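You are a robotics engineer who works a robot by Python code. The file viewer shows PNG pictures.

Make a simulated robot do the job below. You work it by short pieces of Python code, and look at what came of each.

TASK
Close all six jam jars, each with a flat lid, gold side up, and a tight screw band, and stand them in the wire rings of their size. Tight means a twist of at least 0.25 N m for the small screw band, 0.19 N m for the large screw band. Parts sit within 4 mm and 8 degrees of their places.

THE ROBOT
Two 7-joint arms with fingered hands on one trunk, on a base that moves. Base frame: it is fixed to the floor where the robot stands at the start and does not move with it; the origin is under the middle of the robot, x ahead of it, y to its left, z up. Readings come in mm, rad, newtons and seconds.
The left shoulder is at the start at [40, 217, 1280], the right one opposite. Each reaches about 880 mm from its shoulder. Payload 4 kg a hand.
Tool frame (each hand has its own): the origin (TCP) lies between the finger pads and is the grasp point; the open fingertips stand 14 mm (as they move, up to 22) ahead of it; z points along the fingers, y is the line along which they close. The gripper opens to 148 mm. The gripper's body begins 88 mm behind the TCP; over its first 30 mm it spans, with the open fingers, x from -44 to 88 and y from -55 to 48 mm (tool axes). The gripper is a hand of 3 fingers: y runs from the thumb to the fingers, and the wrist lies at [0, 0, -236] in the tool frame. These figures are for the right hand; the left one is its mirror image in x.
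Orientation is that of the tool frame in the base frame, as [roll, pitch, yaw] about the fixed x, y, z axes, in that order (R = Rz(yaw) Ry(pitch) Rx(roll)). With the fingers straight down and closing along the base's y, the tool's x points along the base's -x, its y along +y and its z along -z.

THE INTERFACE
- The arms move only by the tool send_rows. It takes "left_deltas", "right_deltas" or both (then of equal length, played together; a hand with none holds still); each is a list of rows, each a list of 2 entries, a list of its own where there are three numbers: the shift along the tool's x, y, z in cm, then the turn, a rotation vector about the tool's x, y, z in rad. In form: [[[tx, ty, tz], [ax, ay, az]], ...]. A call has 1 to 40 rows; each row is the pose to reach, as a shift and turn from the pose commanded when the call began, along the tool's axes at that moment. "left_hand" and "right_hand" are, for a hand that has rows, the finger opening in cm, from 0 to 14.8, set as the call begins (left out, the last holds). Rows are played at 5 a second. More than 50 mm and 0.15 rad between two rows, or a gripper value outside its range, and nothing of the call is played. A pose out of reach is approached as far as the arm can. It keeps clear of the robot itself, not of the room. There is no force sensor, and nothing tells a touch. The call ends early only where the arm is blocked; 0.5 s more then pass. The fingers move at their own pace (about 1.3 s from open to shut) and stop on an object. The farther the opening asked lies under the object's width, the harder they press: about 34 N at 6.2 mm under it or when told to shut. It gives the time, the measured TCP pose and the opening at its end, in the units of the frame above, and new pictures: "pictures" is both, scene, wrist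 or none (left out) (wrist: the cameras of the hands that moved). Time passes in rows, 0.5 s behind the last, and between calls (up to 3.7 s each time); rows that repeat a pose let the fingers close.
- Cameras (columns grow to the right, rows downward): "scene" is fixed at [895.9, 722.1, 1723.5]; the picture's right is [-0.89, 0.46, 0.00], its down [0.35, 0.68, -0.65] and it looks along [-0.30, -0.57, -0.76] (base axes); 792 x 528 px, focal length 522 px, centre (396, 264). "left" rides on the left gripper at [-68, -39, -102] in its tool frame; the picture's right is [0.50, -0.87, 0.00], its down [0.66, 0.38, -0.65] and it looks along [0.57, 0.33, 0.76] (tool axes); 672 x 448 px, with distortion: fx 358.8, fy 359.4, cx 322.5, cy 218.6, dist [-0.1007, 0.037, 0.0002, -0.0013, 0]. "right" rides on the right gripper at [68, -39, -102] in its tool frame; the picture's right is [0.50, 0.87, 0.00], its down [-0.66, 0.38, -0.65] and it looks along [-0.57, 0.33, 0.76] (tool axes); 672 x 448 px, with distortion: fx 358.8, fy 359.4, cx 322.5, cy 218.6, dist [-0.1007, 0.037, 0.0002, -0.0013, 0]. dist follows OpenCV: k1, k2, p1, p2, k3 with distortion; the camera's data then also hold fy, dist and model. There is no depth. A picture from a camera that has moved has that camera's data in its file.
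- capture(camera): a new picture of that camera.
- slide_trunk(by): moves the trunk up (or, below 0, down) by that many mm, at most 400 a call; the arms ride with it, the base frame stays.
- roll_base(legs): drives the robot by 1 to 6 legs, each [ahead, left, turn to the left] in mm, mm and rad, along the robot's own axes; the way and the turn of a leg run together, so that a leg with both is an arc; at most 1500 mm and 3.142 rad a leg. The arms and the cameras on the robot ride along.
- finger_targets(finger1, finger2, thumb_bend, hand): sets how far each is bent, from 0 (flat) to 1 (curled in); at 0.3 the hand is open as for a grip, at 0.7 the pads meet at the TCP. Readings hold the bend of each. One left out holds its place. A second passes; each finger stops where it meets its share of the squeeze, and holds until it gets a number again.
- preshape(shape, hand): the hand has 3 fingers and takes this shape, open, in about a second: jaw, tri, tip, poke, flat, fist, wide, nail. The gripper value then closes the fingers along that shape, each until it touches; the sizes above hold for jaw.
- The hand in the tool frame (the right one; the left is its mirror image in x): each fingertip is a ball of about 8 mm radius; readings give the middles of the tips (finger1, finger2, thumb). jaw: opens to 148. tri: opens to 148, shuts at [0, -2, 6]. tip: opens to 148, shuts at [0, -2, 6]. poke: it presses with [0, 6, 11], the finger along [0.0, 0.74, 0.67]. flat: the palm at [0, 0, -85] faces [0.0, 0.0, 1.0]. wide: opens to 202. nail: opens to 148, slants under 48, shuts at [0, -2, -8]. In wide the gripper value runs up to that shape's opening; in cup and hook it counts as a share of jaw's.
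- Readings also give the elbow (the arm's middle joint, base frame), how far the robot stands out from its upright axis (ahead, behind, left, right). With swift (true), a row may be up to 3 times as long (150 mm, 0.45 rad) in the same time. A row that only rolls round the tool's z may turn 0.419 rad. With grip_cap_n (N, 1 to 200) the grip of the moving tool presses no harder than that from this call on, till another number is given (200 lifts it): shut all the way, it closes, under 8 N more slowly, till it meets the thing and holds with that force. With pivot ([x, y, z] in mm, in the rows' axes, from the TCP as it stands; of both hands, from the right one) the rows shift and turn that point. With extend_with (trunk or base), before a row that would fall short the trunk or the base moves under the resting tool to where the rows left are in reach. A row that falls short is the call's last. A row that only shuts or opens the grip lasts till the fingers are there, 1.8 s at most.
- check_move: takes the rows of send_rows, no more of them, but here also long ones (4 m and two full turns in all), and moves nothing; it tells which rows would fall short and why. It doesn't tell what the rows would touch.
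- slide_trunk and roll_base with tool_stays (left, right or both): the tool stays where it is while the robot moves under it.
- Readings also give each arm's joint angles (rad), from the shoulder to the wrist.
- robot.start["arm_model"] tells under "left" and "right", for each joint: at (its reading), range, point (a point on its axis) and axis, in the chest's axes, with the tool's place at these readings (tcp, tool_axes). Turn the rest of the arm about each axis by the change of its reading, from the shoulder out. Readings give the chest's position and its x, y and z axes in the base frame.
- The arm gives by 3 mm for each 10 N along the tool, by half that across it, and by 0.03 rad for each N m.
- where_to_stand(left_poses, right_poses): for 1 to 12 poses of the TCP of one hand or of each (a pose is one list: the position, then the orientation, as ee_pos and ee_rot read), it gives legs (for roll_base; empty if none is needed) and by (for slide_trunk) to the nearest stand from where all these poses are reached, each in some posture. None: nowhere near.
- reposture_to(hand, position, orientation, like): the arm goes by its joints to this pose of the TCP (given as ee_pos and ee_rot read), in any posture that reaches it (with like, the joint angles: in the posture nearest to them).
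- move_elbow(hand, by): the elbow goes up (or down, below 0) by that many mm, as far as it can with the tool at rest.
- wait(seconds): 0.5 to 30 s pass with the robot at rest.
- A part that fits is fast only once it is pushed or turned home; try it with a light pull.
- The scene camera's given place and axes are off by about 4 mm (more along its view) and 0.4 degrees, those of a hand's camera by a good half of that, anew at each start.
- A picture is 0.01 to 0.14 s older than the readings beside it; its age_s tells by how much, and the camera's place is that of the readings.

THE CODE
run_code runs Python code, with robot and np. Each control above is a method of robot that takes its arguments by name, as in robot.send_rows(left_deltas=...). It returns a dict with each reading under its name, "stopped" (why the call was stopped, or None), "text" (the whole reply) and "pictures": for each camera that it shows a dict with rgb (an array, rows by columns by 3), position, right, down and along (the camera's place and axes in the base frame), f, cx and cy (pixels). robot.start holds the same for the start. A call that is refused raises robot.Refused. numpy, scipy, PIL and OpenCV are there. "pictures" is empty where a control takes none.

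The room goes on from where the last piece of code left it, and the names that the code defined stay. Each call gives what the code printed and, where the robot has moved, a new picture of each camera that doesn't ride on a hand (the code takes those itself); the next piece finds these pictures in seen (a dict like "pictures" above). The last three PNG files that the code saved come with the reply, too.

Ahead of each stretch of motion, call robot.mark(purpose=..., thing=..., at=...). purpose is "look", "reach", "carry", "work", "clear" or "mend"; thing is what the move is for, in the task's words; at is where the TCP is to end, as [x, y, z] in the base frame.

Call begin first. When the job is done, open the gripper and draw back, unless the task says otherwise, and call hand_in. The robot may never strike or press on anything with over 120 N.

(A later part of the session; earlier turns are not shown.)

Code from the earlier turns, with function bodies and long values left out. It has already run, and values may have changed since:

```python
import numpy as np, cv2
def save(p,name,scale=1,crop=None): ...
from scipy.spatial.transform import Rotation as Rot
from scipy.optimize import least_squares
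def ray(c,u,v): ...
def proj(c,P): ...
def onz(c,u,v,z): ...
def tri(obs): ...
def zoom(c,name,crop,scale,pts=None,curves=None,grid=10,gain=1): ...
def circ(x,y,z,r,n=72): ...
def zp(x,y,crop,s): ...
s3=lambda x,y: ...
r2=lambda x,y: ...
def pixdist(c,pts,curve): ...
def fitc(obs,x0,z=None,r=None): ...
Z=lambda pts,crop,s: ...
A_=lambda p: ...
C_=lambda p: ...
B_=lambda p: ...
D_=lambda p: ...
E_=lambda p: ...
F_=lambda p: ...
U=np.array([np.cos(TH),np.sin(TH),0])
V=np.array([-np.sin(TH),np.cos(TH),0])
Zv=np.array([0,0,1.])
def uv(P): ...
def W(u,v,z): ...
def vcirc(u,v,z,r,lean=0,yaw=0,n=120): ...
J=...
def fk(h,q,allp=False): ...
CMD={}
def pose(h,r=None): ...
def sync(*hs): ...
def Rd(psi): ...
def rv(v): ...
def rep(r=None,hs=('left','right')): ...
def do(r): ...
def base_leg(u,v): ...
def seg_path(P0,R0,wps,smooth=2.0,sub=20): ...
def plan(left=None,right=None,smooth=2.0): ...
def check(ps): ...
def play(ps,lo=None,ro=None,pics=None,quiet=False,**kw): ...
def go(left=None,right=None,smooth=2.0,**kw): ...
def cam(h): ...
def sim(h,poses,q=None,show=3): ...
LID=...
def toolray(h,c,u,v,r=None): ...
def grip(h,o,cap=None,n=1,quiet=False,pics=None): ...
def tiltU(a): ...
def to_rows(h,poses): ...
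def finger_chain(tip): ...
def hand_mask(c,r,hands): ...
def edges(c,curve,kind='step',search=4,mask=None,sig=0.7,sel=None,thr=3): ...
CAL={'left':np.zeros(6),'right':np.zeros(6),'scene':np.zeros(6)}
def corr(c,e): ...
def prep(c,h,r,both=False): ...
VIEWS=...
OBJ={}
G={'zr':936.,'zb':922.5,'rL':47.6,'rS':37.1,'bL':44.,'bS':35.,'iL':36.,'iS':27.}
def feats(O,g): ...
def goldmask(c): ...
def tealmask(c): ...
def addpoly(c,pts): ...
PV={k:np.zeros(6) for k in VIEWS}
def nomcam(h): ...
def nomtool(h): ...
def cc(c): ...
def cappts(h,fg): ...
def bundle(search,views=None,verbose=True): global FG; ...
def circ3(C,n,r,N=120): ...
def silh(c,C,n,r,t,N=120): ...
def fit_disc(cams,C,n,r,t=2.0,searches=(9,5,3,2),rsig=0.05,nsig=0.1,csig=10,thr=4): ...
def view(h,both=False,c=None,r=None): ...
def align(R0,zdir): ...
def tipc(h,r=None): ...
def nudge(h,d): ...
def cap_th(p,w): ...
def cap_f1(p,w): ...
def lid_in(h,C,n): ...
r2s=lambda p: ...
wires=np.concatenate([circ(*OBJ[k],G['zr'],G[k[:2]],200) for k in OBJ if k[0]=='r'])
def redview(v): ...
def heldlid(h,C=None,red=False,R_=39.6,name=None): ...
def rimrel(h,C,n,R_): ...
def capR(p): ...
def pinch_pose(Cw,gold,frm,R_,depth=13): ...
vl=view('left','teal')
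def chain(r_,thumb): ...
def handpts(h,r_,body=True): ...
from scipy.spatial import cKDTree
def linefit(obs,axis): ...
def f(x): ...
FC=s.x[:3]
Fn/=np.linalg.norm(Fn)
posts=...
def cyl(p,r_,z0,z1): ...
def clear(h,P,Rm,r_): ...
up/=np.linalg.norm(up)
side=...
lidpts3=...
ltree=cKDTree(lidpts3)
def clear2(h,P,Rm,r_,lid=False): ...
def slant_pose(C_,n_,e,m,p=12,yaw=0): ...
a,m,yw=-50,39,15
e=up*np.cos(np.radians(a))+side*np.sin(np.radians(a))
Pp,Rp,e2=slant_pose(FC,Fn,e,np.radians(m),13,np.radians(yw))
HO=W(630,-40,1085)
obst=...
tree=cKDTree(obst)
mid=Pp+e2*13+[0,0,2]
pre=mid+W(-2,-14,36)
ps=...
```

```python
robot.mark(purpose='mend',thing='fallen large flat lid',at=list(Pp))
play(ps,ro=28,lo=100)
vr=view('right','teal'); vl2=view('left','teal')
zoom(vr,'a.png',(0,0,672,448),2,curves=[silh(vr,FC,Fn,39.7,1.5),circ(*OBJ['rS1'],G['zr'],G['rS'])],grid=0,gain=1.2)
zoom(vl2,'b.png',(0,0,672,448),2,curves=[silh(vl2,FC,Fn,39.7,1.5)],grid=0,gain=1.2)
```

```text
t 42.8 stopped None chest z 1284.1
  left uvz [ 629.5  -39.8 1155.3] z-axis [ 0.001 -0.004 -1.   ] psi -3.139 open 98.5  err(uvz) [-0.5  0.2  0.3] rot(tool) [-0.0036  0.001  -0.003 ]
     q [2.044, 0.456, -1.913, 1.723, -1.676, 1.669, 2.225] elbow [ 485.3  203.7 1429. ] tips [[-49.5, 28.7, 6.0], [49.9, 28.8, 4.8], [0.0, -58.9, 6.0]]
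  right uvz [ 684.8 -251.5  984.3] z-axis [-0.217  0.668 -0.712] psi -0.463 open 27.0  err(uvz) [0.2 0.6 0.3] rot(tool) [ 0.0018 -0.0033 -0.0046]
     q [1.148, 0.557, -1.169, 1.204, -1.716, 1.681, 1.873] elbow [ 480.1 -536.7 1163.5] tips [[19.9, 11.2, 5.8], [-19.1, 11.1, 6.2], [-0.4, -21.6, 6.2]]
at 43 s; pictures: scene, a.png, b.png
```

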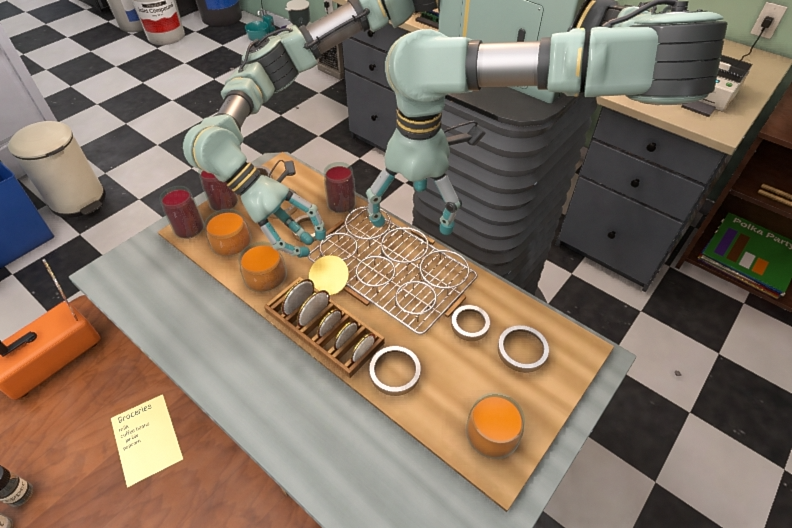

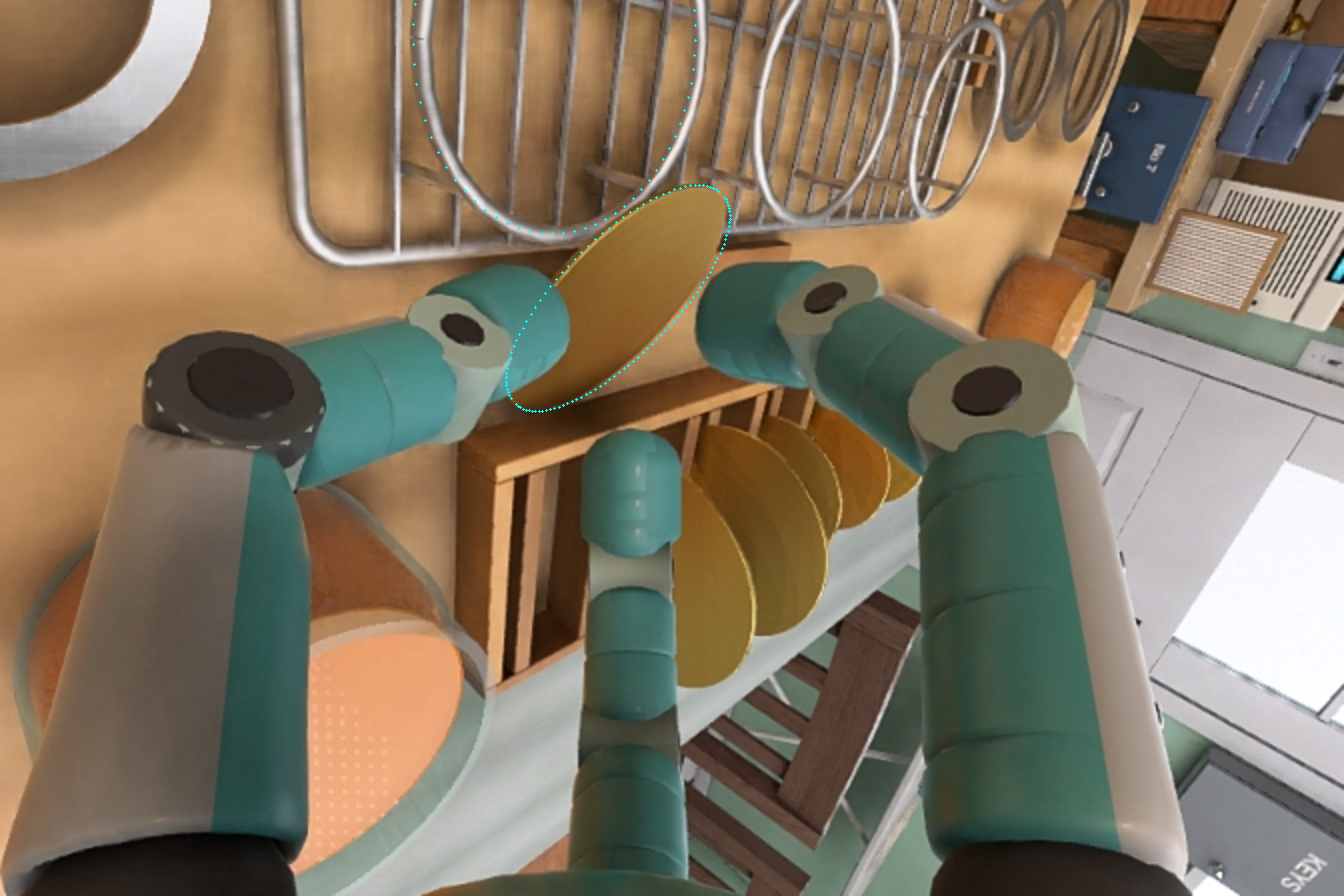

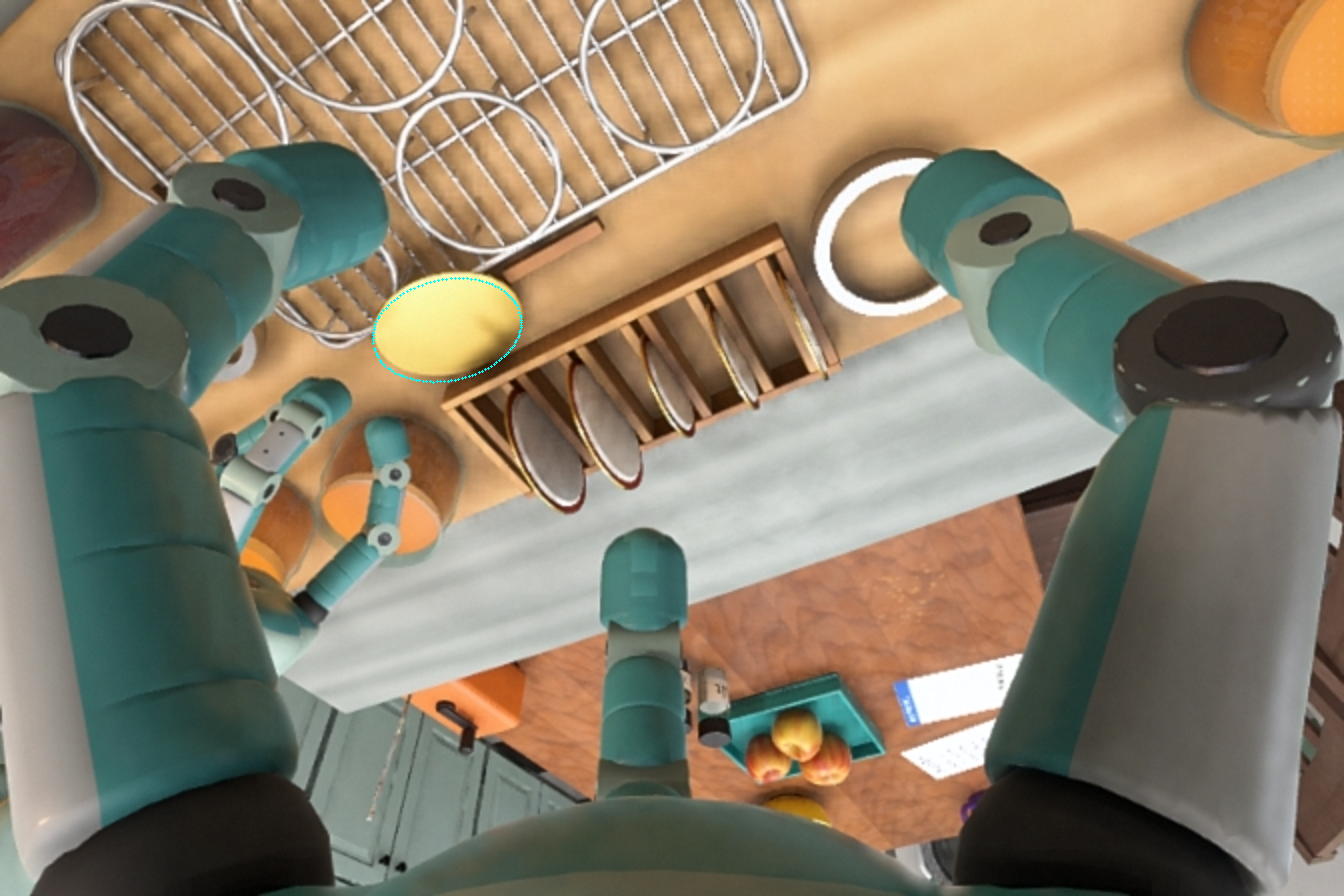

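```python
def addview(name,v,gone=()):
    c=dict(v['raw']); c['mask']=np.maximum(hand_mask(c,c['r'],('left','right')),tealmask(c)); c['gone']=gone; VIEWS[name]=c; PV[name]=np.zeros(6); return c
c=addview('R6',vr); addpoly(c,[(250,200),(275,130),(340,88),(370,95),(360,150),(280,210)])
c=addview('L6',vl2); cv2.circle(c['mask'],(224,163),40,1,-1)
c=addview('L5',vl); cv2.ellipse(c['mask'],(521,58),(48,30),30,0,360,1,-1)
bundle(4,verbose=False);bundle(2)
print({k:uv(v).tolist() for k,v in OBJ.items()})
vv=[corr(VIEWS[k],CAL[VIEWS[k]['h']]+PV[k]) for k in ('R6','L6','L5')]
for v in vv: v['mask']=tealmask(v)
C,n,rr,st=fit_disc(vv,FC,Fn,39.7,t=1.5,rsig=1,searches=(3,2,2),nsig=.2);print(uv(C),uv(n*100),rr,st,uv(FC))
```

```text
S0 1508 0.13 [ 0.  0.  0.  0. -0.  0.]
R0 800 0.12 [-0.1  0.   0.3 -1.  -0.3  0.5]
L0 101 0.13 [-0.1  0.2  0.  -0.8 -0.3 -0.6]
R1 1037 0.12 [ 0.6  0.1  0.2  0.8  1.5 -1.4]
L1 104 0.13 [-0.1 -0.   0.   0.1 -0.2 -0.1]
R2 91 0.24 [ 0.  -0.1  0.2  0.7 -1.  -0.3]
R4 439 0.17 [-0.5 -0.1  0.2 -0.3 -1.2 -0.6]
L4 339 0.16 [ 0.7 -0.2  0.1  0.8  1.3  0.6]
R6 438 0.2 [-0.6 -0.4 -0.6 -0.   0.   0.5]
L6 357 0.12 [ 0.2  0.7 -0.2 -1.6  0.  -1.1]
L5 61 0.21 [ 0.3 -0.2 -0.2  0.7  1.3  0.3]
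left [ 0.1  2.4 -0.2 -3.9  4.1 -4.5] +- [0.2 0.3 0.4 1.2 1.1 0.9]
right [ 2.1 -1.1  0.1 -1.4  2.  -3.3] +- [0.2 0.3 0.4 0.8 0.9 0.9]
scene [ 2.1  2.6  2.5  2.5 -0.2  2.9] +- [1.4 1.7 1.2 1.7 1.3 1. ]
{'zr': np.float64(937.6), 'zb': np.float64(924.3), 'rL': np.float64(46.7), 'rS': np.float64(36.8), 'bL': np.float64(43.5), 'bS': np.float64(34.5), 'iL': np.float64(35.6), 'iS': np.float64(26.5)} [ 77.4 -18.9  10.8  67.1 -47.2   8.7   9.1] [-1.9 -0.  -1.  -1.1  0.4  0.8  0.6 -0.3  1.   0.9  1.9  0.3 -0.8 -0.9
 -0.6  0.4]
{'rL1': [542.0, -229.8], 'rL2': [542.4, -129.8], 'rL3': [542.8, -29.8], 'rS1': [632.2, -230.1], 'rS2': [632.5, -130.1], 'rS3': [633.0, -30.2], 'bL1': [606.9, -439.0], 'bL2': [766.5, 30.5], 'bL3': [588.9, 177.9], 'bS1': [581.9, -543.0], 'bS2': [622.8, -330.9], 'bS3': [603.0, 75.3]}
[ 693.1 -199.2  927.9] [42.5 15.4 89.2] 39.690439141614455 [(91, 0.23), (114, 0.18), (115, 0.21)] [ 692.8 -199.4  929.8]
at 43 s; pictures: none, as the robot has not moved
```

```python
FC,Fn=C.copy(),n.copy(); ZB=909
up=Zv-(Zv@Fn)*Fn; up/=np.linalg.norm(up); side=np.cross(up,Fn)
if side@V<0: side=-side
e=up*np.cos(np.radians(a))+side*np.sin(np.radians(a))
Pp,Rp,e2=slant_pose(FC,Fn,e,np.radians(m),13.5,np.radians(yw)); Pp=Pp+U*0.7
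mid=Pp+e2*13+[0,0,2]
go(right=[(mid,Rp,12,.1),(Pp,Rp,7,.1),('hold',1)],smooth=1.2)
vr=view('right','teal'); zoom(vr,'a.png',(150,30,490,330),3.5,curves=[silh(vr,FC,Fn,39.7,1.5)],grid=0,gain=1.2)
```

```text
t 44.6 stopped None chest z 1284.1
  right uvz [ 689.5 -224.7  943.5] z-axis [-0.231  0.665 -0.71 ] psi -0.447 open 27.0  err(uvz) [0.4 0.1 2. ] rot(tool) [-0.0008 -0.0016 -0.0061]
     q [1.11, 0.461, -1.194, 1.084, -1.723, 1.637, 1.812] elbow [ 492.1 -502.8 1143.3] tips [[19.9, 11.2, 5.8], [-19.1, 11.1, 6.2], [-0.4, -21.6, 6.2]]
at 45 s; pictures: scene, a.png
```

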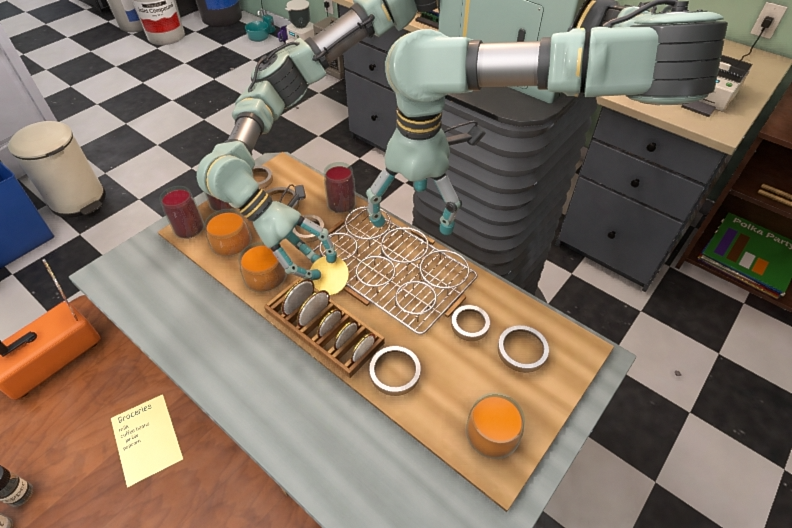

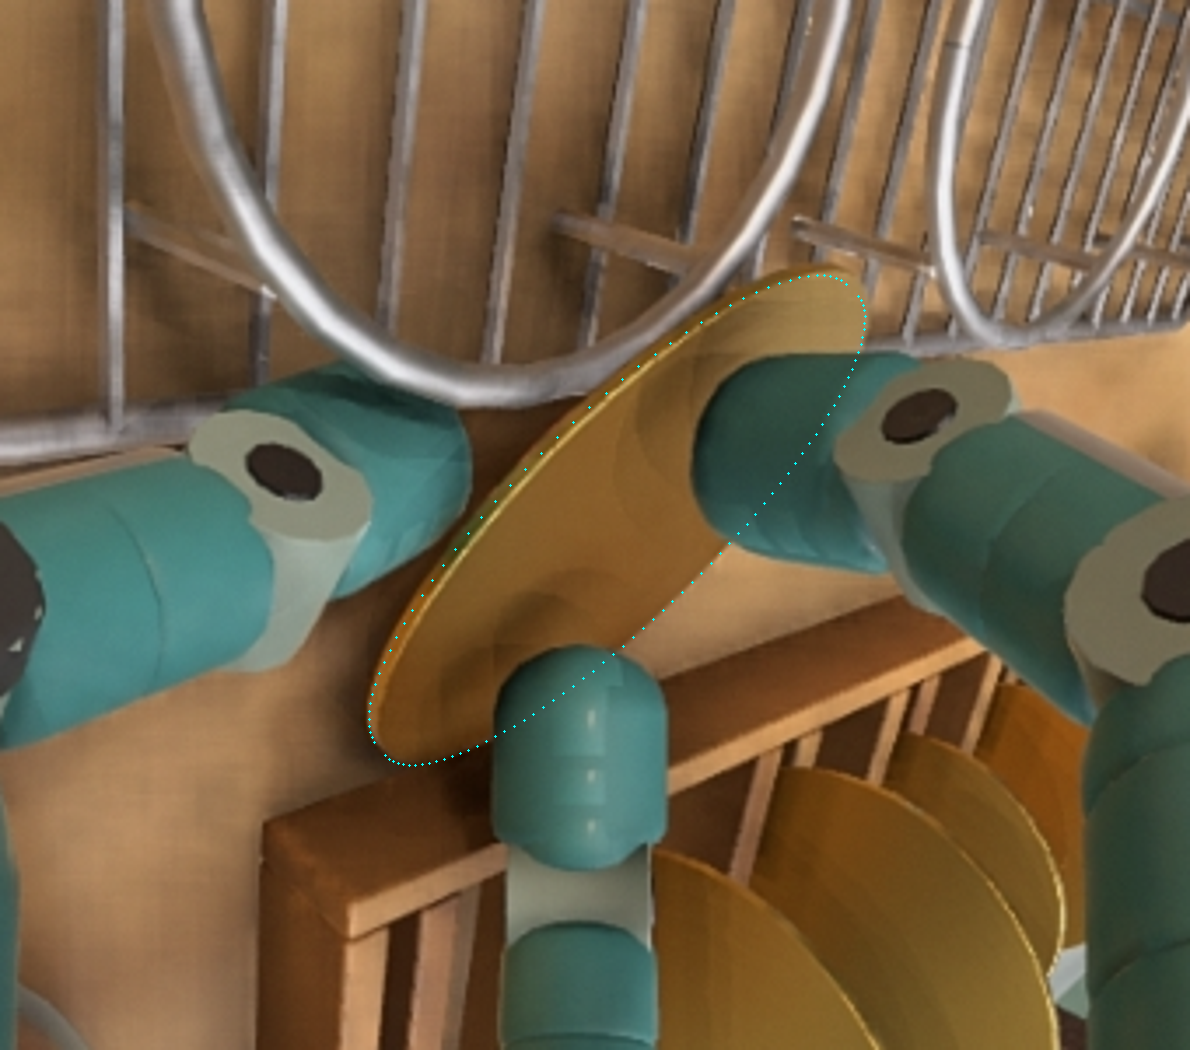

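```python
C,n,rr,st=fit_disc([vr],FC,Fn,39.7,t=1.5,rsig=.02,searches=(3,2,2),nsig=.03,csig=2);print(uv(C),uv(n*100),st)
P,Rm=pose('right')
for sh in (np.zeros(3),-e2*3.5-Zv*2):
  for r_ in (22,12):
    for t in ([.866*r_,.5*r_,6],[-.866*r_,.5*r_,6],[0,-r_,6]):
        X=P+sh+Rm@np.array(t)-C; h=X@n; print(r_,'height %.1f depth %.1f'%(h,39.7-np.linalg.norm(X-h*n)),end=' | ')
    print(clear2('right',P+sh,Rm,r_))
```

```text
[ 692.6 -199.   928.3] [42.6 16.  89.1] [(75, 0.22)]
22 height 12.8 depth 9.5 | 22 height 13.1 depth 18.5 | 22 height -12.8 depth 2.0 | (5.3, 52, [668.0, -239.0, 937.0], 6.1)
12 height 9.0 depth 14.0 | 12 height 9.1 depth 19.4 | 12 height -5.0 depth 8.1 | (5.4, 52, [669.0, -234.0, 937.0], 11.8)
22 height 11.1 depth 12.2 | 22 height 11.3 depth 20.9 | 22 height -14.6 depth 5.9 | (4.6, 54, [727.0, -296.0, 966.0], 3.4)
12 height 7.2 depth 17.4 | 12 height 7.4 depth 23.0 | 12 height -6.8 depth 12.1 | (4.6, 54, [727.0, -296.0, 966.0], 9.2)
at 45 s; pictures: none, as the robot has not moved
```

```python
go(right=[(CMD['right'][0]-e2*3.5-Zv*1.5,None,5,.1)],smooth=1,quiet=True)
grip('right',0,10)
Pg,Rg_=CMD['right']
go(right=[(Pg+[0,0,12]+U*2,None,6,.1),(Pg+[0,0,65]+U*2+V*10,None,16,.1)],smooth=1.5)
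vr=view('right','teal'); save(vr,'r.png',2)
```

```text
t 46.6 stopped None chest z 1284.1
  right uvz [ 690.  -221.3  942. ] z-axis [-0.231  0.667 -0.709] psi -0.449 open 11.0  err(uvz) [0.8 0.  2.6] rot(tool) [-0.0027 -0.0008 -0.0055]
     q [1.108, 0.454, -1.194, 1.079, -1.723, 1.63, 1.812] elbow [ 493.2 -497.6 1140.4] tips [[8.9, 7.4, 6.2], [-10.3, 6.8, 6.3], [0.1, -18.5, 6.8]]
t 48.4 stopped None chest z 1284.1
  right uvz [ 691.6 -211.7 1004.4] z-axis [-0.232  0.663 -0.712] psi -0.444 open 7.9  err(uvz) [ 0.4 -0.3  0. ] rot(tool) [ 0.0027 -0.001  -0.0068]
     q [1.197, 0.473, -1.185, 1.178, -1.719, 1.682, 1.927] elbow [ 496.4 -508.1 1173.7] tips [[4.6, 1.4, 5.3], [-6.2, 2.8, 5.3], [-0.3, -12.8, 4.0]]
at 48 s; pictures: scene, r.png
```

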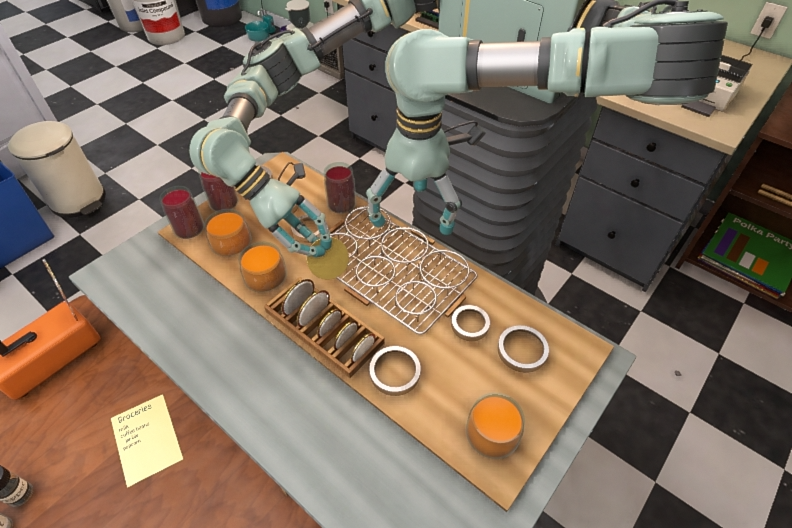

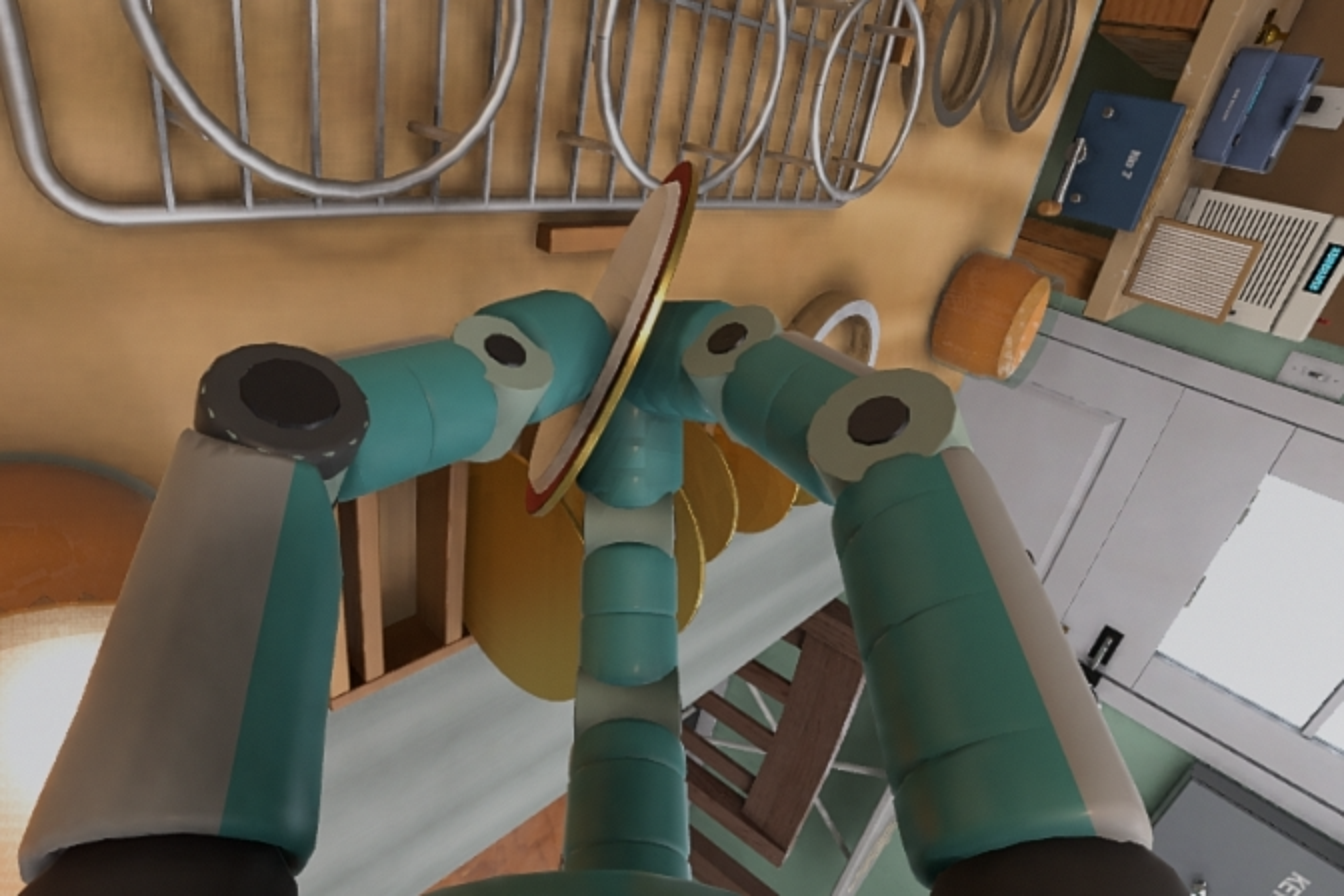

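```python
P,Rm=pose('right'); cT=corr(nomtool('right'),CAL['right'])
# gold face edge (right boundary) and red face edge
g=r2s([(698,172),(694,205),(680,260),(652,335),(615,410),(580,470),(556,504),(543,516)])
rd=r2s([(686,162),(676,168),(664,182),(526,490),(527,508),(534,515),(560,485),(598,415),(636,338),(668,262),(688,195)])
def f(x):
    n_=np.array([x[3],1,x[4]]);n_/=np.linalg.norm(n_)
    return np.r_[pixdist(cT,g,circ3(x[:3]+n_*x[5]/2,n_,39.7)),pixdist(cT,rd,circ3(x[:3]-n_*x[5]/2,n_,39.7))]
s=least_squares(f,[0,-3,30,0,0,2.]);print(np.round(s.x,3),np.round(s.fun,1))
cin=s.x[:3];nin=np.array([s.x[3],1,s.x[4]]);nin/=np.linalg.norm(nin)
def level_pose(Cw,cin,nin,az):
    """tool pose that holds the lid level, gold up, the hand pointing along azimuth az (board axes)"""
    zt=np.array([0,0,1.]);zt=zt-(zt@nin)*nin;zt/=np.linalg.norm(zt)
    d=U*np.cos(az)+V*np.sin(az)
    Rm=np.c_[d,Zv,np.cross(d,Zv)]@np.c_[zt,nin,np.cross(zt,nin)].T
    return Cw-Rm@cin,Rm
PA,RA=level_pose(HO,cin,nin,np.radians(90)); print(uv(PA),uv(RA[:,2]*100))
P0,R0_=CMD['right']
ps=plan(right=[(P0+W(-15,15,55),(Rot.from_matrix(R0_)*Rot.from_rotvec(.3*Rot.from_matrix(R0_.T@RA).as_rotvec())).as_matrix(),25,.1),(PA,RA,25,.1),('hold',1)]);check(ps);sim('right',ps['right'])
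```

```text
[-7.312 -3.085 27.375  0.06  -0.068  1.755] [-0.2 -0.8  0.3  1.   0.2 -0.4 -0.3 -0.2  0.2 -0.1 -0.2  0.4 -0.6  0.7
  0.2 -0.9 -0.3  0.3  0.1]
[ 622.9  -67.1 1090.4] [ 0.  99.8 -6.8]
12 rows; every row is in reach
right fingertips at the last pose, as now bent (base frame): [[592.0, 185.0, 1092.0], [602.0, 189.0, 1093.0], [597.0, 185.0, 1077.0]]
0 [ 1.19  0.47 -1.17  1.17 -1.71  1.67  1.92] [ 499.7 -509.2 1169.5] 0.0
3 [ 1.07  0.55 -0.99  1.41 -1.61  1.5   1.99] [ 474.1 -537.4 1142.7] 0.0
6 [ 0.87  0.5  -0.84  1.59 -1.56  1.23  2.02] [ 448.3 -522.2 1086. ] 0.0
9 [ 0.7   0.38 -0.75  1.67 -1.53  1.03  1.92] [ 422.9 -483.6 1034.2] 0.0
11 [ 0.69  0.36 -0.75  1.67 -1.52  1.02  1.9 ] [ 420.4 -479.1 1029.8] 0.001
at 48 s; pictures: scene
```

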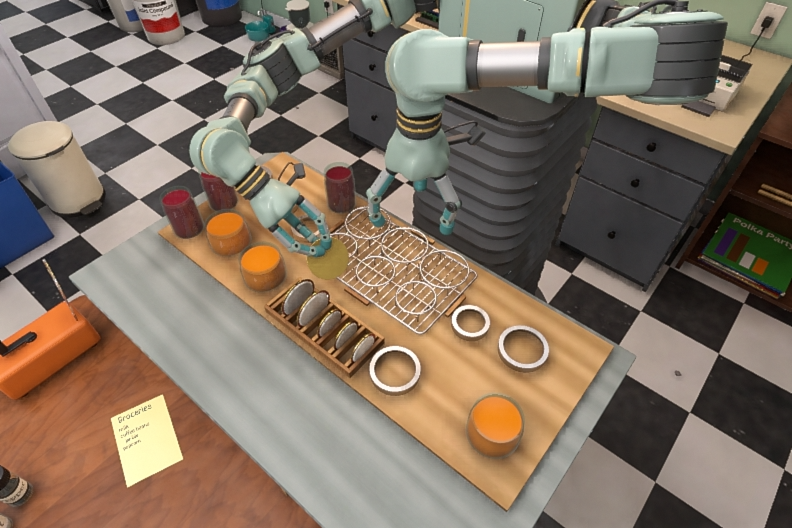

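```python
HO=W(630,-40,1110)
PA,RA=level_pose(HO,cin,nin,np.radians(90))
def slerp(Ra,Rb,t): return Ra@rv(t*Rot.from_matrix(Ra.T@Rb).as_rotvec())
ps=plan(right=[(P0+W(-15,15,65),slerp(R0_,RA,.3),25,.1),(PA,RA,25,.1),('hold',1)],left=[(HO+[0,0,55],None,10,.1)])
robot.mark(purpose='carry',thing='large flat lid',at=list(PA))
play(ps)
vr=view('right','teal');vl=view('left','teal')
P,Rm=pose('right'); Cp,np_=P+Rm@cin,Rm@nin
C,n,rr,st=fit_disc([vl],Cp,np_,39.7,t=1.8,rsig=.02,searches=(6,4,3,2,2),nsig=.03,csig=3);print(uv(Cp),uv(C),uv(n*100),st)
zoom(vl,'a.png',(150,0,490,300),3,curves=[silh(vl,C,n,39.7,1.8)],grid=0); zoom(vr,'b.png',(150,0,490,300),3,curves=[silh(vr,Cp,np_,39.7,1.8)],grid=0)
```

```text
t 51.0 stopped None chest z 1283.5
  left uvz [ 630.2  -41.3 1163.7] z-axis [ 0.001 -0.004 -1.   ] psi -3.139 open 98.5  err(uvz) [ 0.2 -1.3 -1.3] rot(tool) [-0.0036  0.001  -0.003 ]
     q [2.059, 0.452, -1.911, 1.71, -1.667, 1.686, 2.208] elbow [ 483.4  198.  1435.4] tips [[-49.5, 28.7, 6.0], [49.9, 28.8, 4.8], [0.0, -58.9, 6.0]]
  right uvz [ 620.6  -66.5 1117.3] z-axis [-0.001  0.997 -0.071] psi -0.686 open 7.9  err(uvz) [-2.2  0.5  1.9] rot(tool) [ 0.0033  0.0005 -0.0023]
     q [0.717, 0.372, -0.728, 1.742, -1.573, 1.021, 2.011] elbow [ 424.6 -483.2 1036.2] tips [[4.6, 1.4, 5.3], [-6.2, 2.8, 5.3], [-0.3, -12.8, 4.0]]
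[ 627.7  -39.5 1111.9] [ 628.2  -36.1 1111.9] [  0.9   1.2 100. ] [(88, 0.17)]
at 51 s; pictures: scene, a.png, b.png
```

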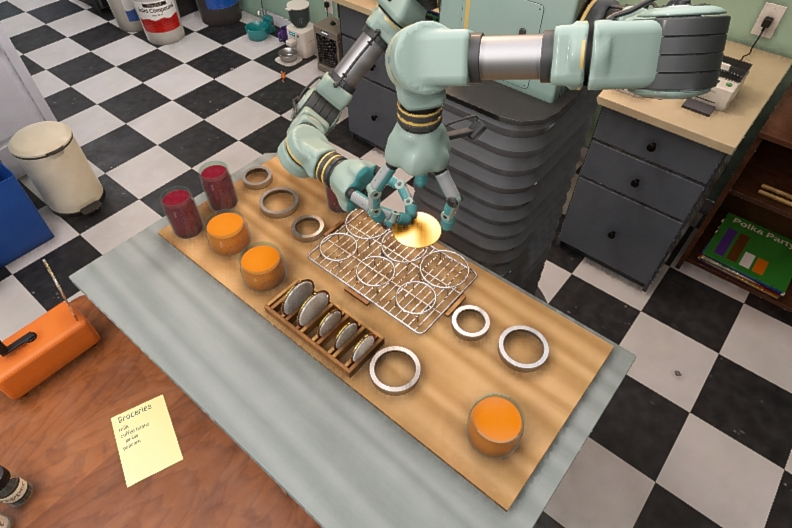

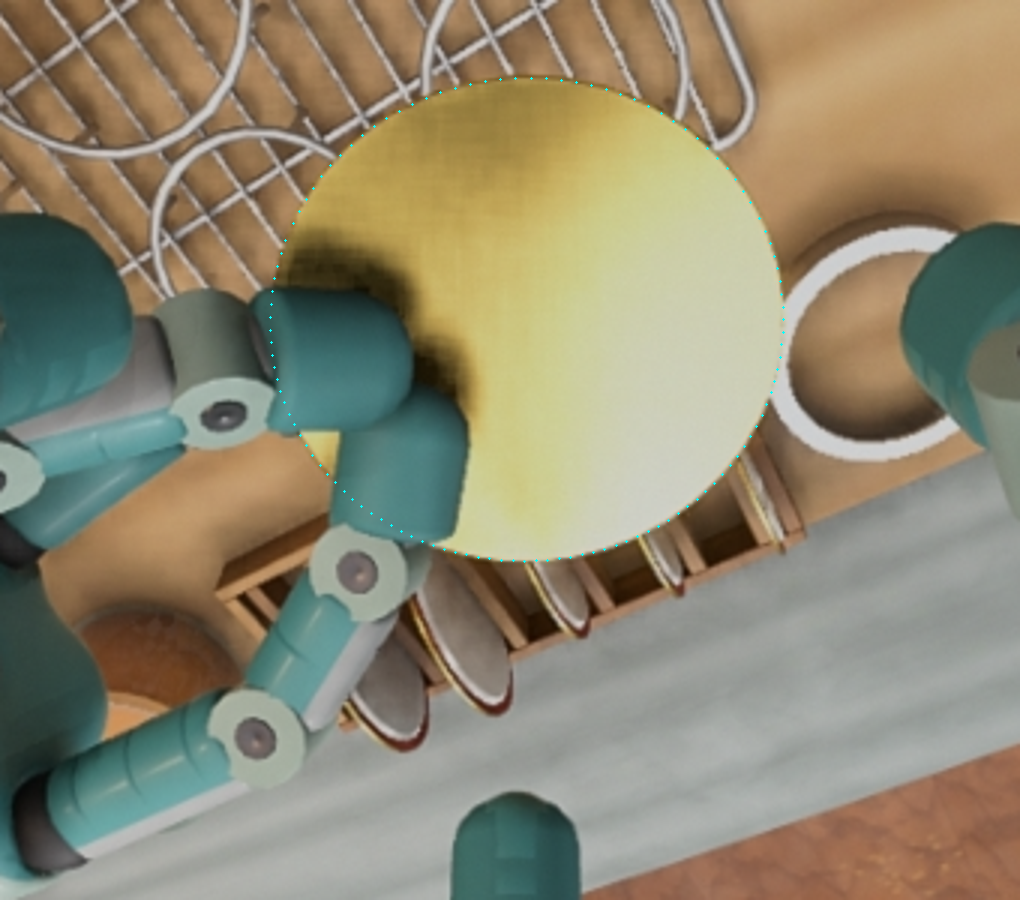

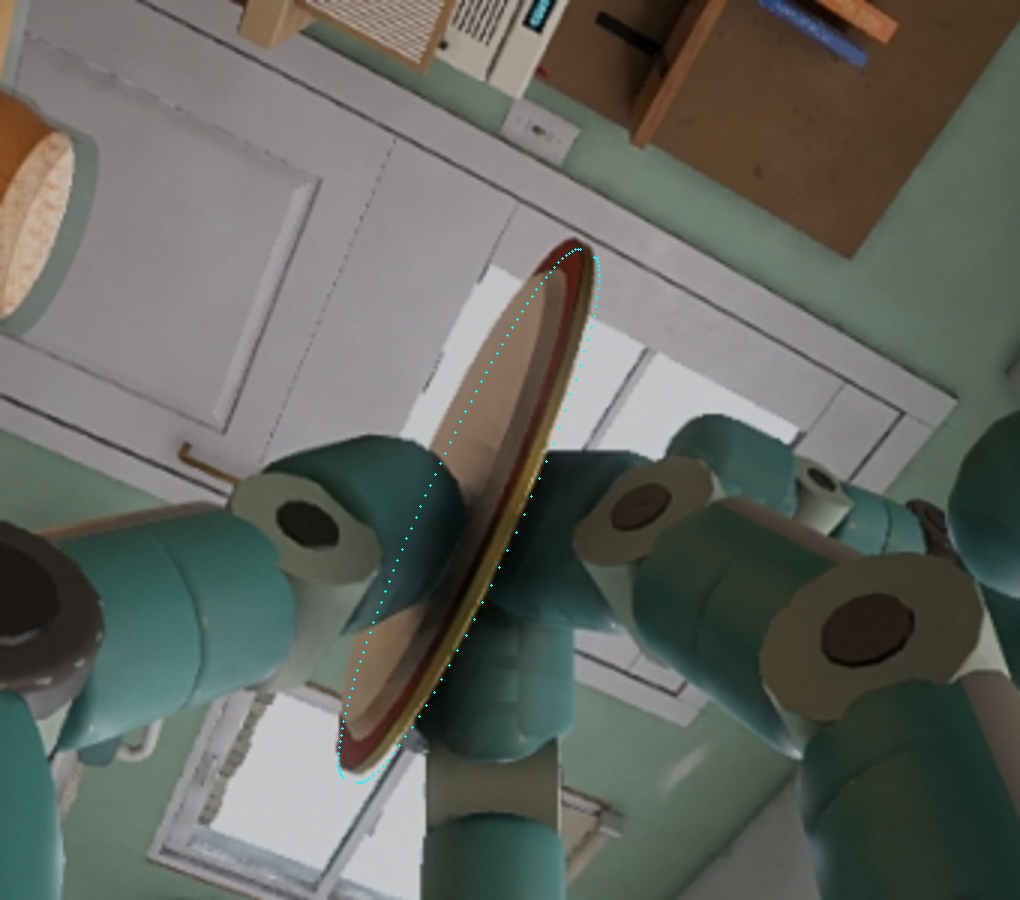

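```python
def hh(hA,PA,RA,rA,hB,PB,RB,rB):
    A=handpts(hA,rA);B=handpts(hB,rB);XA=PA+A[:,:3]@RA.T;XB=PB+B[:,:3]@RB.T
    D=np.linalg.norm(XA[:,None]-XB[None],axis=2)-A[:,3][:,None]-B[:,3][None]
    i,j=np.unravel_index(D.argmin(),D.shape);return round(float(D.min()),1),int(i),int(j)
PA,RA=pose('right'); Cl=C.copy(); Cl[2]=1111.5
def funnel_pose(Cl,psi,h=13.5):
    RB=Rd(psi); return Cl-RB@np.array([0,1.5,0])+Zv*(-0.9-h+6),RB
for psi in range(160,201,5):
    PB,RB=funnel_pose(Cl,np.radians(psi))
    print(psi,[hh('right',PA,RA,ra,'left',PB+Zv*dz,RB,rb) for ra,rb,dz in (([6,6,13],58,25),([6,6,13],58,12),([6,6,13],58,0),([6,6,13],42.5,0),(18,42.5,0))],hh('right',PA-RA[:,2]*10,RA,18,'left',PB,RB,42.5))
```

```text
160 [(-3.1, 26, 32), (-3.7, 26, 28), (-4.2, 26, 26), (-4.5, 27, 26), (-8.8, 27, 25)] (-3.7, 29, 26)
165 [(2.3, 26, 32), (1.8, 26, 28), (1.3, 26, 26), (0.5, 27, 26), (-3.8, 28, 26)] (1.2, 29, 26)
170 [(7.6, 26, 32), (7.3, 26, 28), (6.8, 26, 26), (5.4, 27, 26), (0.9, 28, 26)] (6.1, 29, 26)
175 [(11.8, 11, 15), (12.8, 26, 28), (12.3, 26, 26), (9.0, 11, 9), (4.2, 11, 8)] (11.0, 29, 26)
180 [(7.3, 10, 14), (8.0, 10, 10), (7.5, 10, 8), (4.6, 11, 9), (-0.5, 11, 8)] (6.3, 13, 8)
185 [(2.4, 10, 14), (2.5, 9, 10), (2.0, 9, 8), (-0.2, 10, 8), (-5.3, 11, 8)] (1.3, 13, 8)
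190 [(-2.6, 9, 13), (-3.0, 9, 10), (-3.5, 9, 8), (-5.1, 10, 8), (-10.0, 11, 8)] (-3.7, 13, 8)
195 [(-8.0, 9, 13), (-8.5, 9, 10), (-9.0, 9, 8), (-10.1, 10, 8), (-14.4, 10, 7)] (-8.8, 13, 8)
200 [(-13.4, 9, 13), (-14.0, 9, 10), (-14.4, 9, 8), (-15.0, 10, 8), (-18.6, 10, 7)] (-13.9, 13, 8)
at 51 s; pictures: none, as the robot has not moved
```

```python
PB,RB=funnel_pose(Cl,np.radians(173.5))
robot.mark(purpose='reach',thing='large flat lid',at=list(PB))
go(left=[(PB+Zv*25,RB,16,.1),(PB,RB,12,.1),('hold',1)])
vl=view('left','teal')
C,n,rr,st=fit_disc([vl],Cl,Zv,39.7,t=1.8,rsig=.02,searches=(6,4,3,2,2),nsig=.03,csig=3);print(uv(C),lid_in('left',C,n),st,lid_in('left',Cl,Zv))
zoom(vl,'a.png',(100,30,540,350),2.5,curves=[silh(vl,C,n,39.7,1.8)],grid=0)
```

```text
t 52.7 stopped None chest z 1283.8
  left uvz [ 628.7  -34.9 1104.7] z-axis [-0.002 -0.002 -1.   ] psi 3.033 open 98.5  err(uvz) [ 0.3 -0.3  1.6] rot(tool) [-0.0026 -0.002  -0.0044]
     q [1.967, 0.468, -1.958, 1.77, -1.717, 1.566, 2.19] elbow [ 495.2  207.  1403.5] tips [[-49.5, 28.7, 6.0], [49.9, 28.8, 4.8], [0.0, -58.9, 6.0]]
[ 627.5  -37.1 1110.4] (array([-1. ,  2.4, -5.7]), array([-0.005, -0.019, -1.   ])) [(88, 0.18)] (array([-0.4,  1.3, -6.8]), array([-0.002,  0.003, -1.   ]))
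at 53 s; pictures: scene, a.png
```

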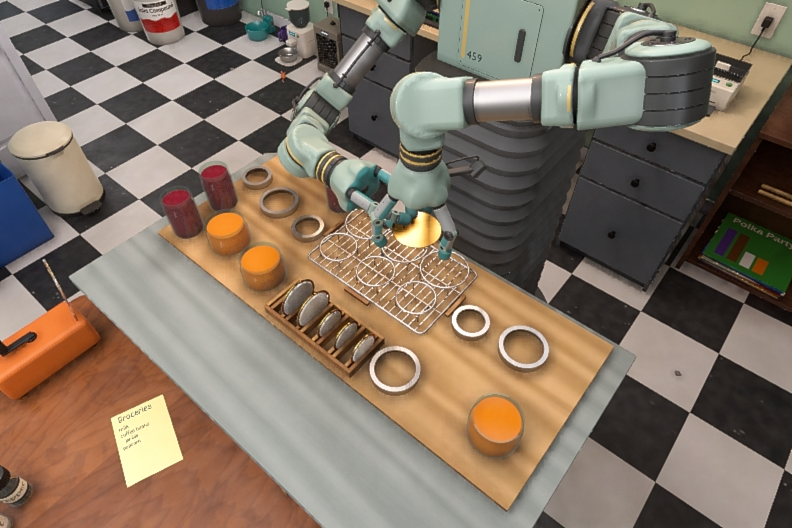

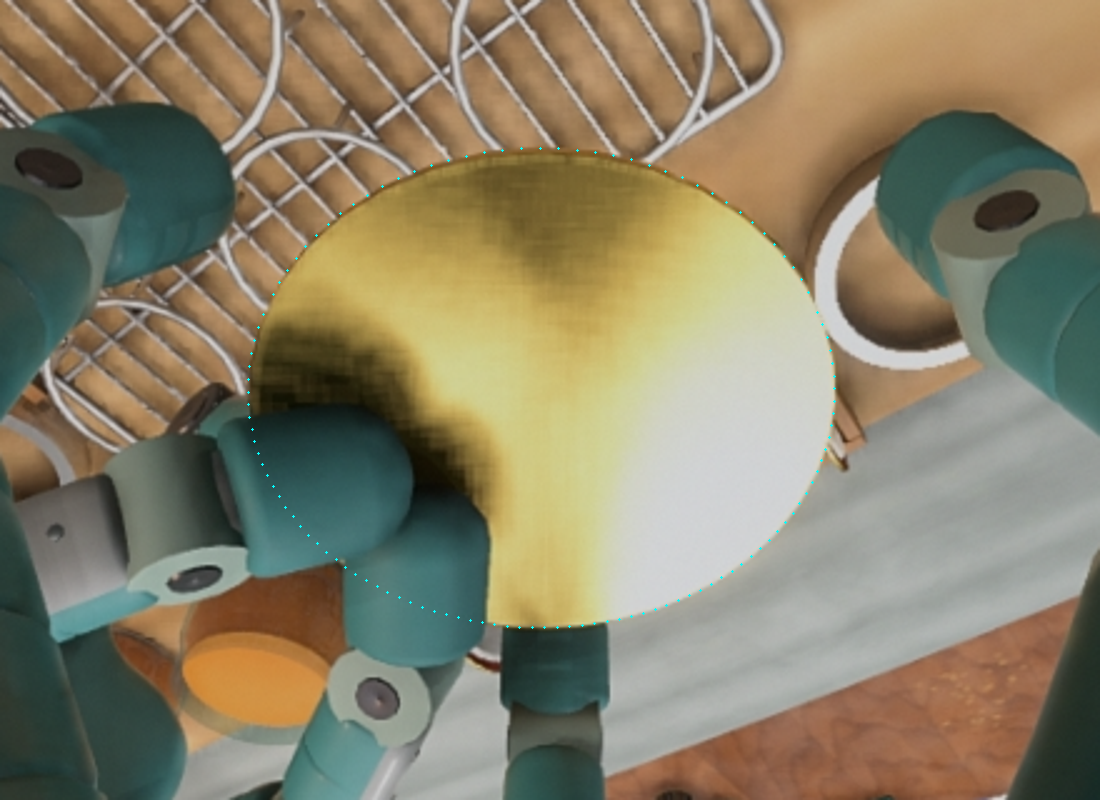

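```python
play({'left':[nudge('left',[-0.5,0.5,2.0])]*4},lo=69,grip_cap_n=1); print(tipc('left'))
vl=view('left','teal');vr=view('right','teal')
C,n,rr,st=fit_disc([vl],C,n,39.7,t=1.8,rsig=.02,searches=(6,4,3,2,2),nsig=.05,csig=3);print(uv(C),lid_in('left',C,n),st); rimrel('left',C,n,39.7)
zoom(vl,'a.png',(100,30,540,350),2.5,curves=[silh(vl,C,n,39.7,1.8)],grid=0);save(vr,'r.png',2)
```

```text
t 54.0 stopped None chest z 1283.8
  left uvz [ 627.8  -34.5 1102.3] z-axis [-0.002 -0.002 -1.   ] psi 3.033 open 68.9  err(uvz) [-0.   0.5  1.2] rot(tool) [-0.0026 -0.002  -0.0044]
     q [1.963, 0.468, -1.958, 1.773, -1.721, 1.56, 2.197] elbow [ 493.2  206.3 1401.2] tips [[-38.8, 22.1, 6.5], [36.9, 22.0, 6.2], [0.0, -42.6, 6.6]]
(array([-1. ,  0.8]), 43.4, 6.4)
[ 628.8  -36.1 1110.8] (array([ 1.2,  1.5, -8.5]), array([-0.007, -0.018, -1.   ])) [(78, 0.17)]
 tip r 44.7 z 6.5 | rim r 39.4 z -8.6
 tip r 43.0 z 6.2 | rim r 41.5 z -9.1
 tip r 42.6 z 6.6 | rim r 38.2 z -7.8
at 54 s; pictures: scene, a.png, r.png
```

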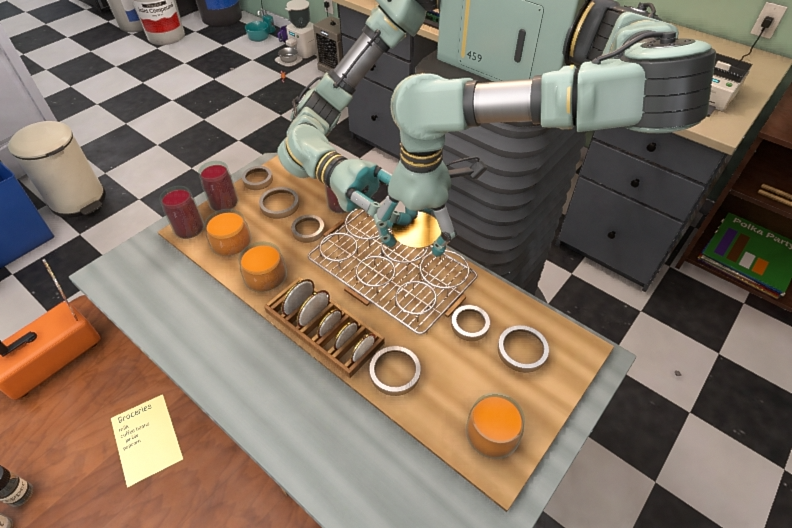

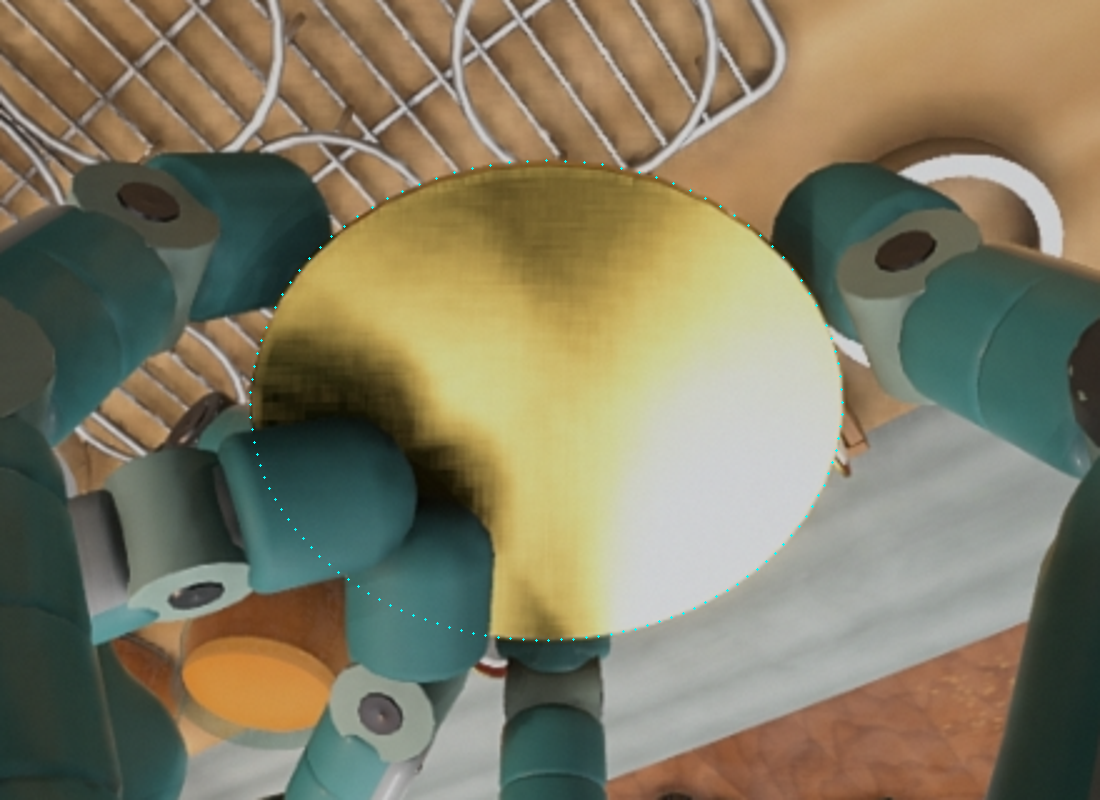

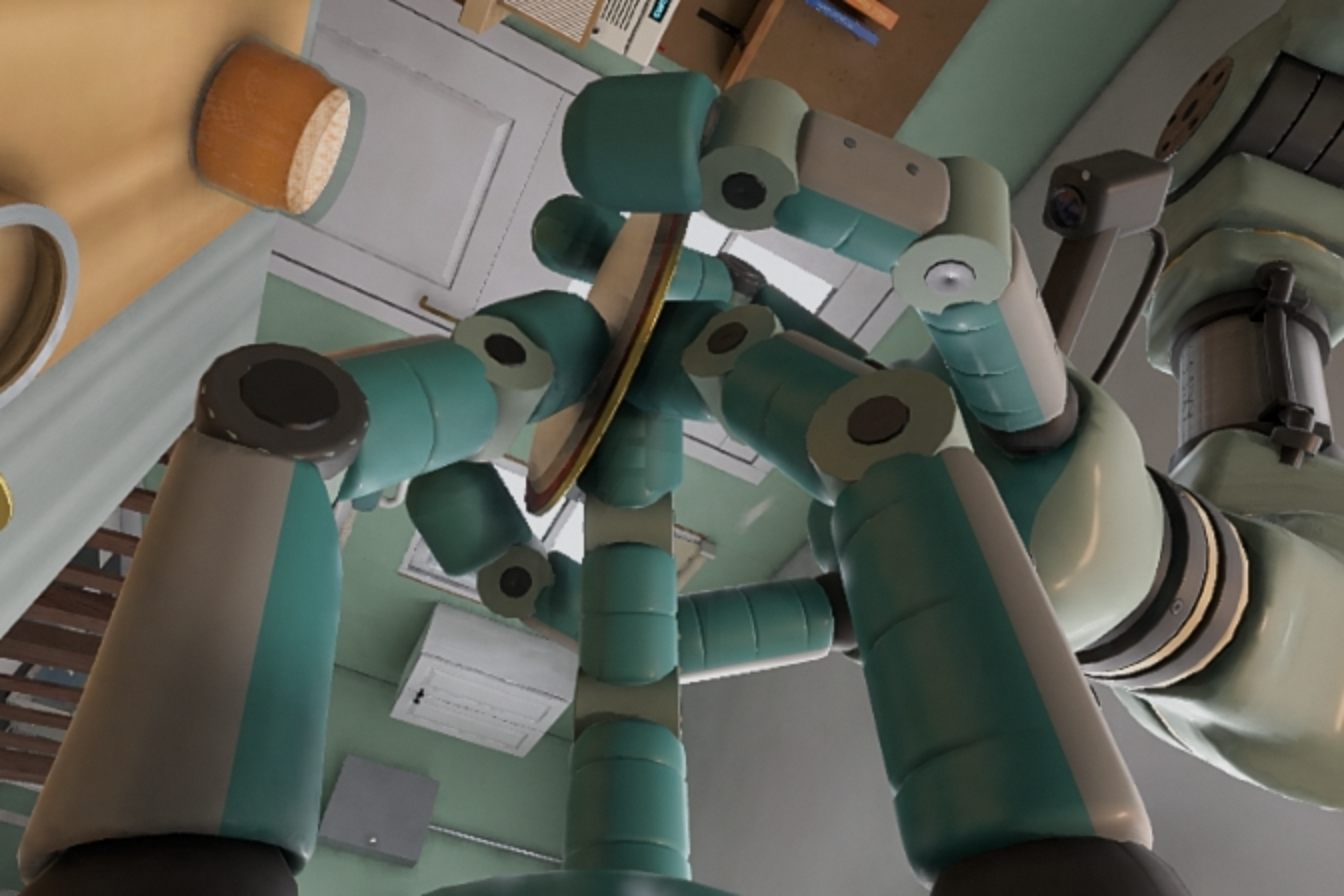

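```python
sync('right'); grip('right',23,200); rep(hs=['left'])
vl=view('left','teal');vr=view('right','teal')
C,n,rr,st=fit_disc([vl],C-Zv*3,n,39.7,t=1.8,rsig=.02,searches=(12,8,6,4,3,2,2),nsig=.2,csig=5);print(uv(C),lid_in('left',C,n),st); rimrel('left',C,n,39.7);print(lid_in('right',C,n))
zoom(vl,'a.png',(100,30,540,350),2.5,curves=[silh(vl,C,n,39.7,1.8)],grid=0);save(vr,'r.png',2)
```

```text
t 55.5 stopped None chest z 1283.8
  right uvz [ 620.7  -66.6 1117.1] z-axis [-0.004  0.998 -0.07 ] psi -0.681 open 22.7  err(uvz) [0. 0. 0.] rot(tool) [0. 0. 0.]
     q [0.719, 0.372, -0.728, 1.744, -1.574, 1.021, 2.016] elbow [ 427.9 -482.6 1037. ] tips [[17.2, 9.0, 5.8], [-17.0, 8.9, 5.9], [0.4, -19.9, 6.2]]
t 55.5 stopped None chest z 1283.8
  left uvz [ 627.8  -34.5 1102.3] z-axis [-0.002 -0.002 -1.   ] psi 3.033 open 68.7  err(uvz) [-0.   0.5  1.2] rot(tool) [-0.0026 -0.002  -0.0044]
     q [1.963, 0.468, -1.958, 1.773, -1.721, 1.56, 2.197] elbow [ 493.2  206.3 1401.2] tips [[-37.2, 21.6, 5.9], [36.9, 22.0, 6.2], [0.0, -42.6, 6.6]]
[ 623.   -34.4 1108.5] (array([-4.7,  0.5, -6.2]), array([-0.049,  0.027, -0.998])) [(32, 0.22)]
 tip r 43.0 z 5.9 | rim r 43.9 z -4.0
 tip r 43.0 z 6.2 | rim r 35.8 z -7.4
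 tip r 42.6 z 6.6 | rim r 38.9 z -7.5
(array([-2.8, -6.2, 32.7]), array([ 0.106,  0.99 , -0.089]))
at 56 s; pictures: scene, a.png, r.png
```

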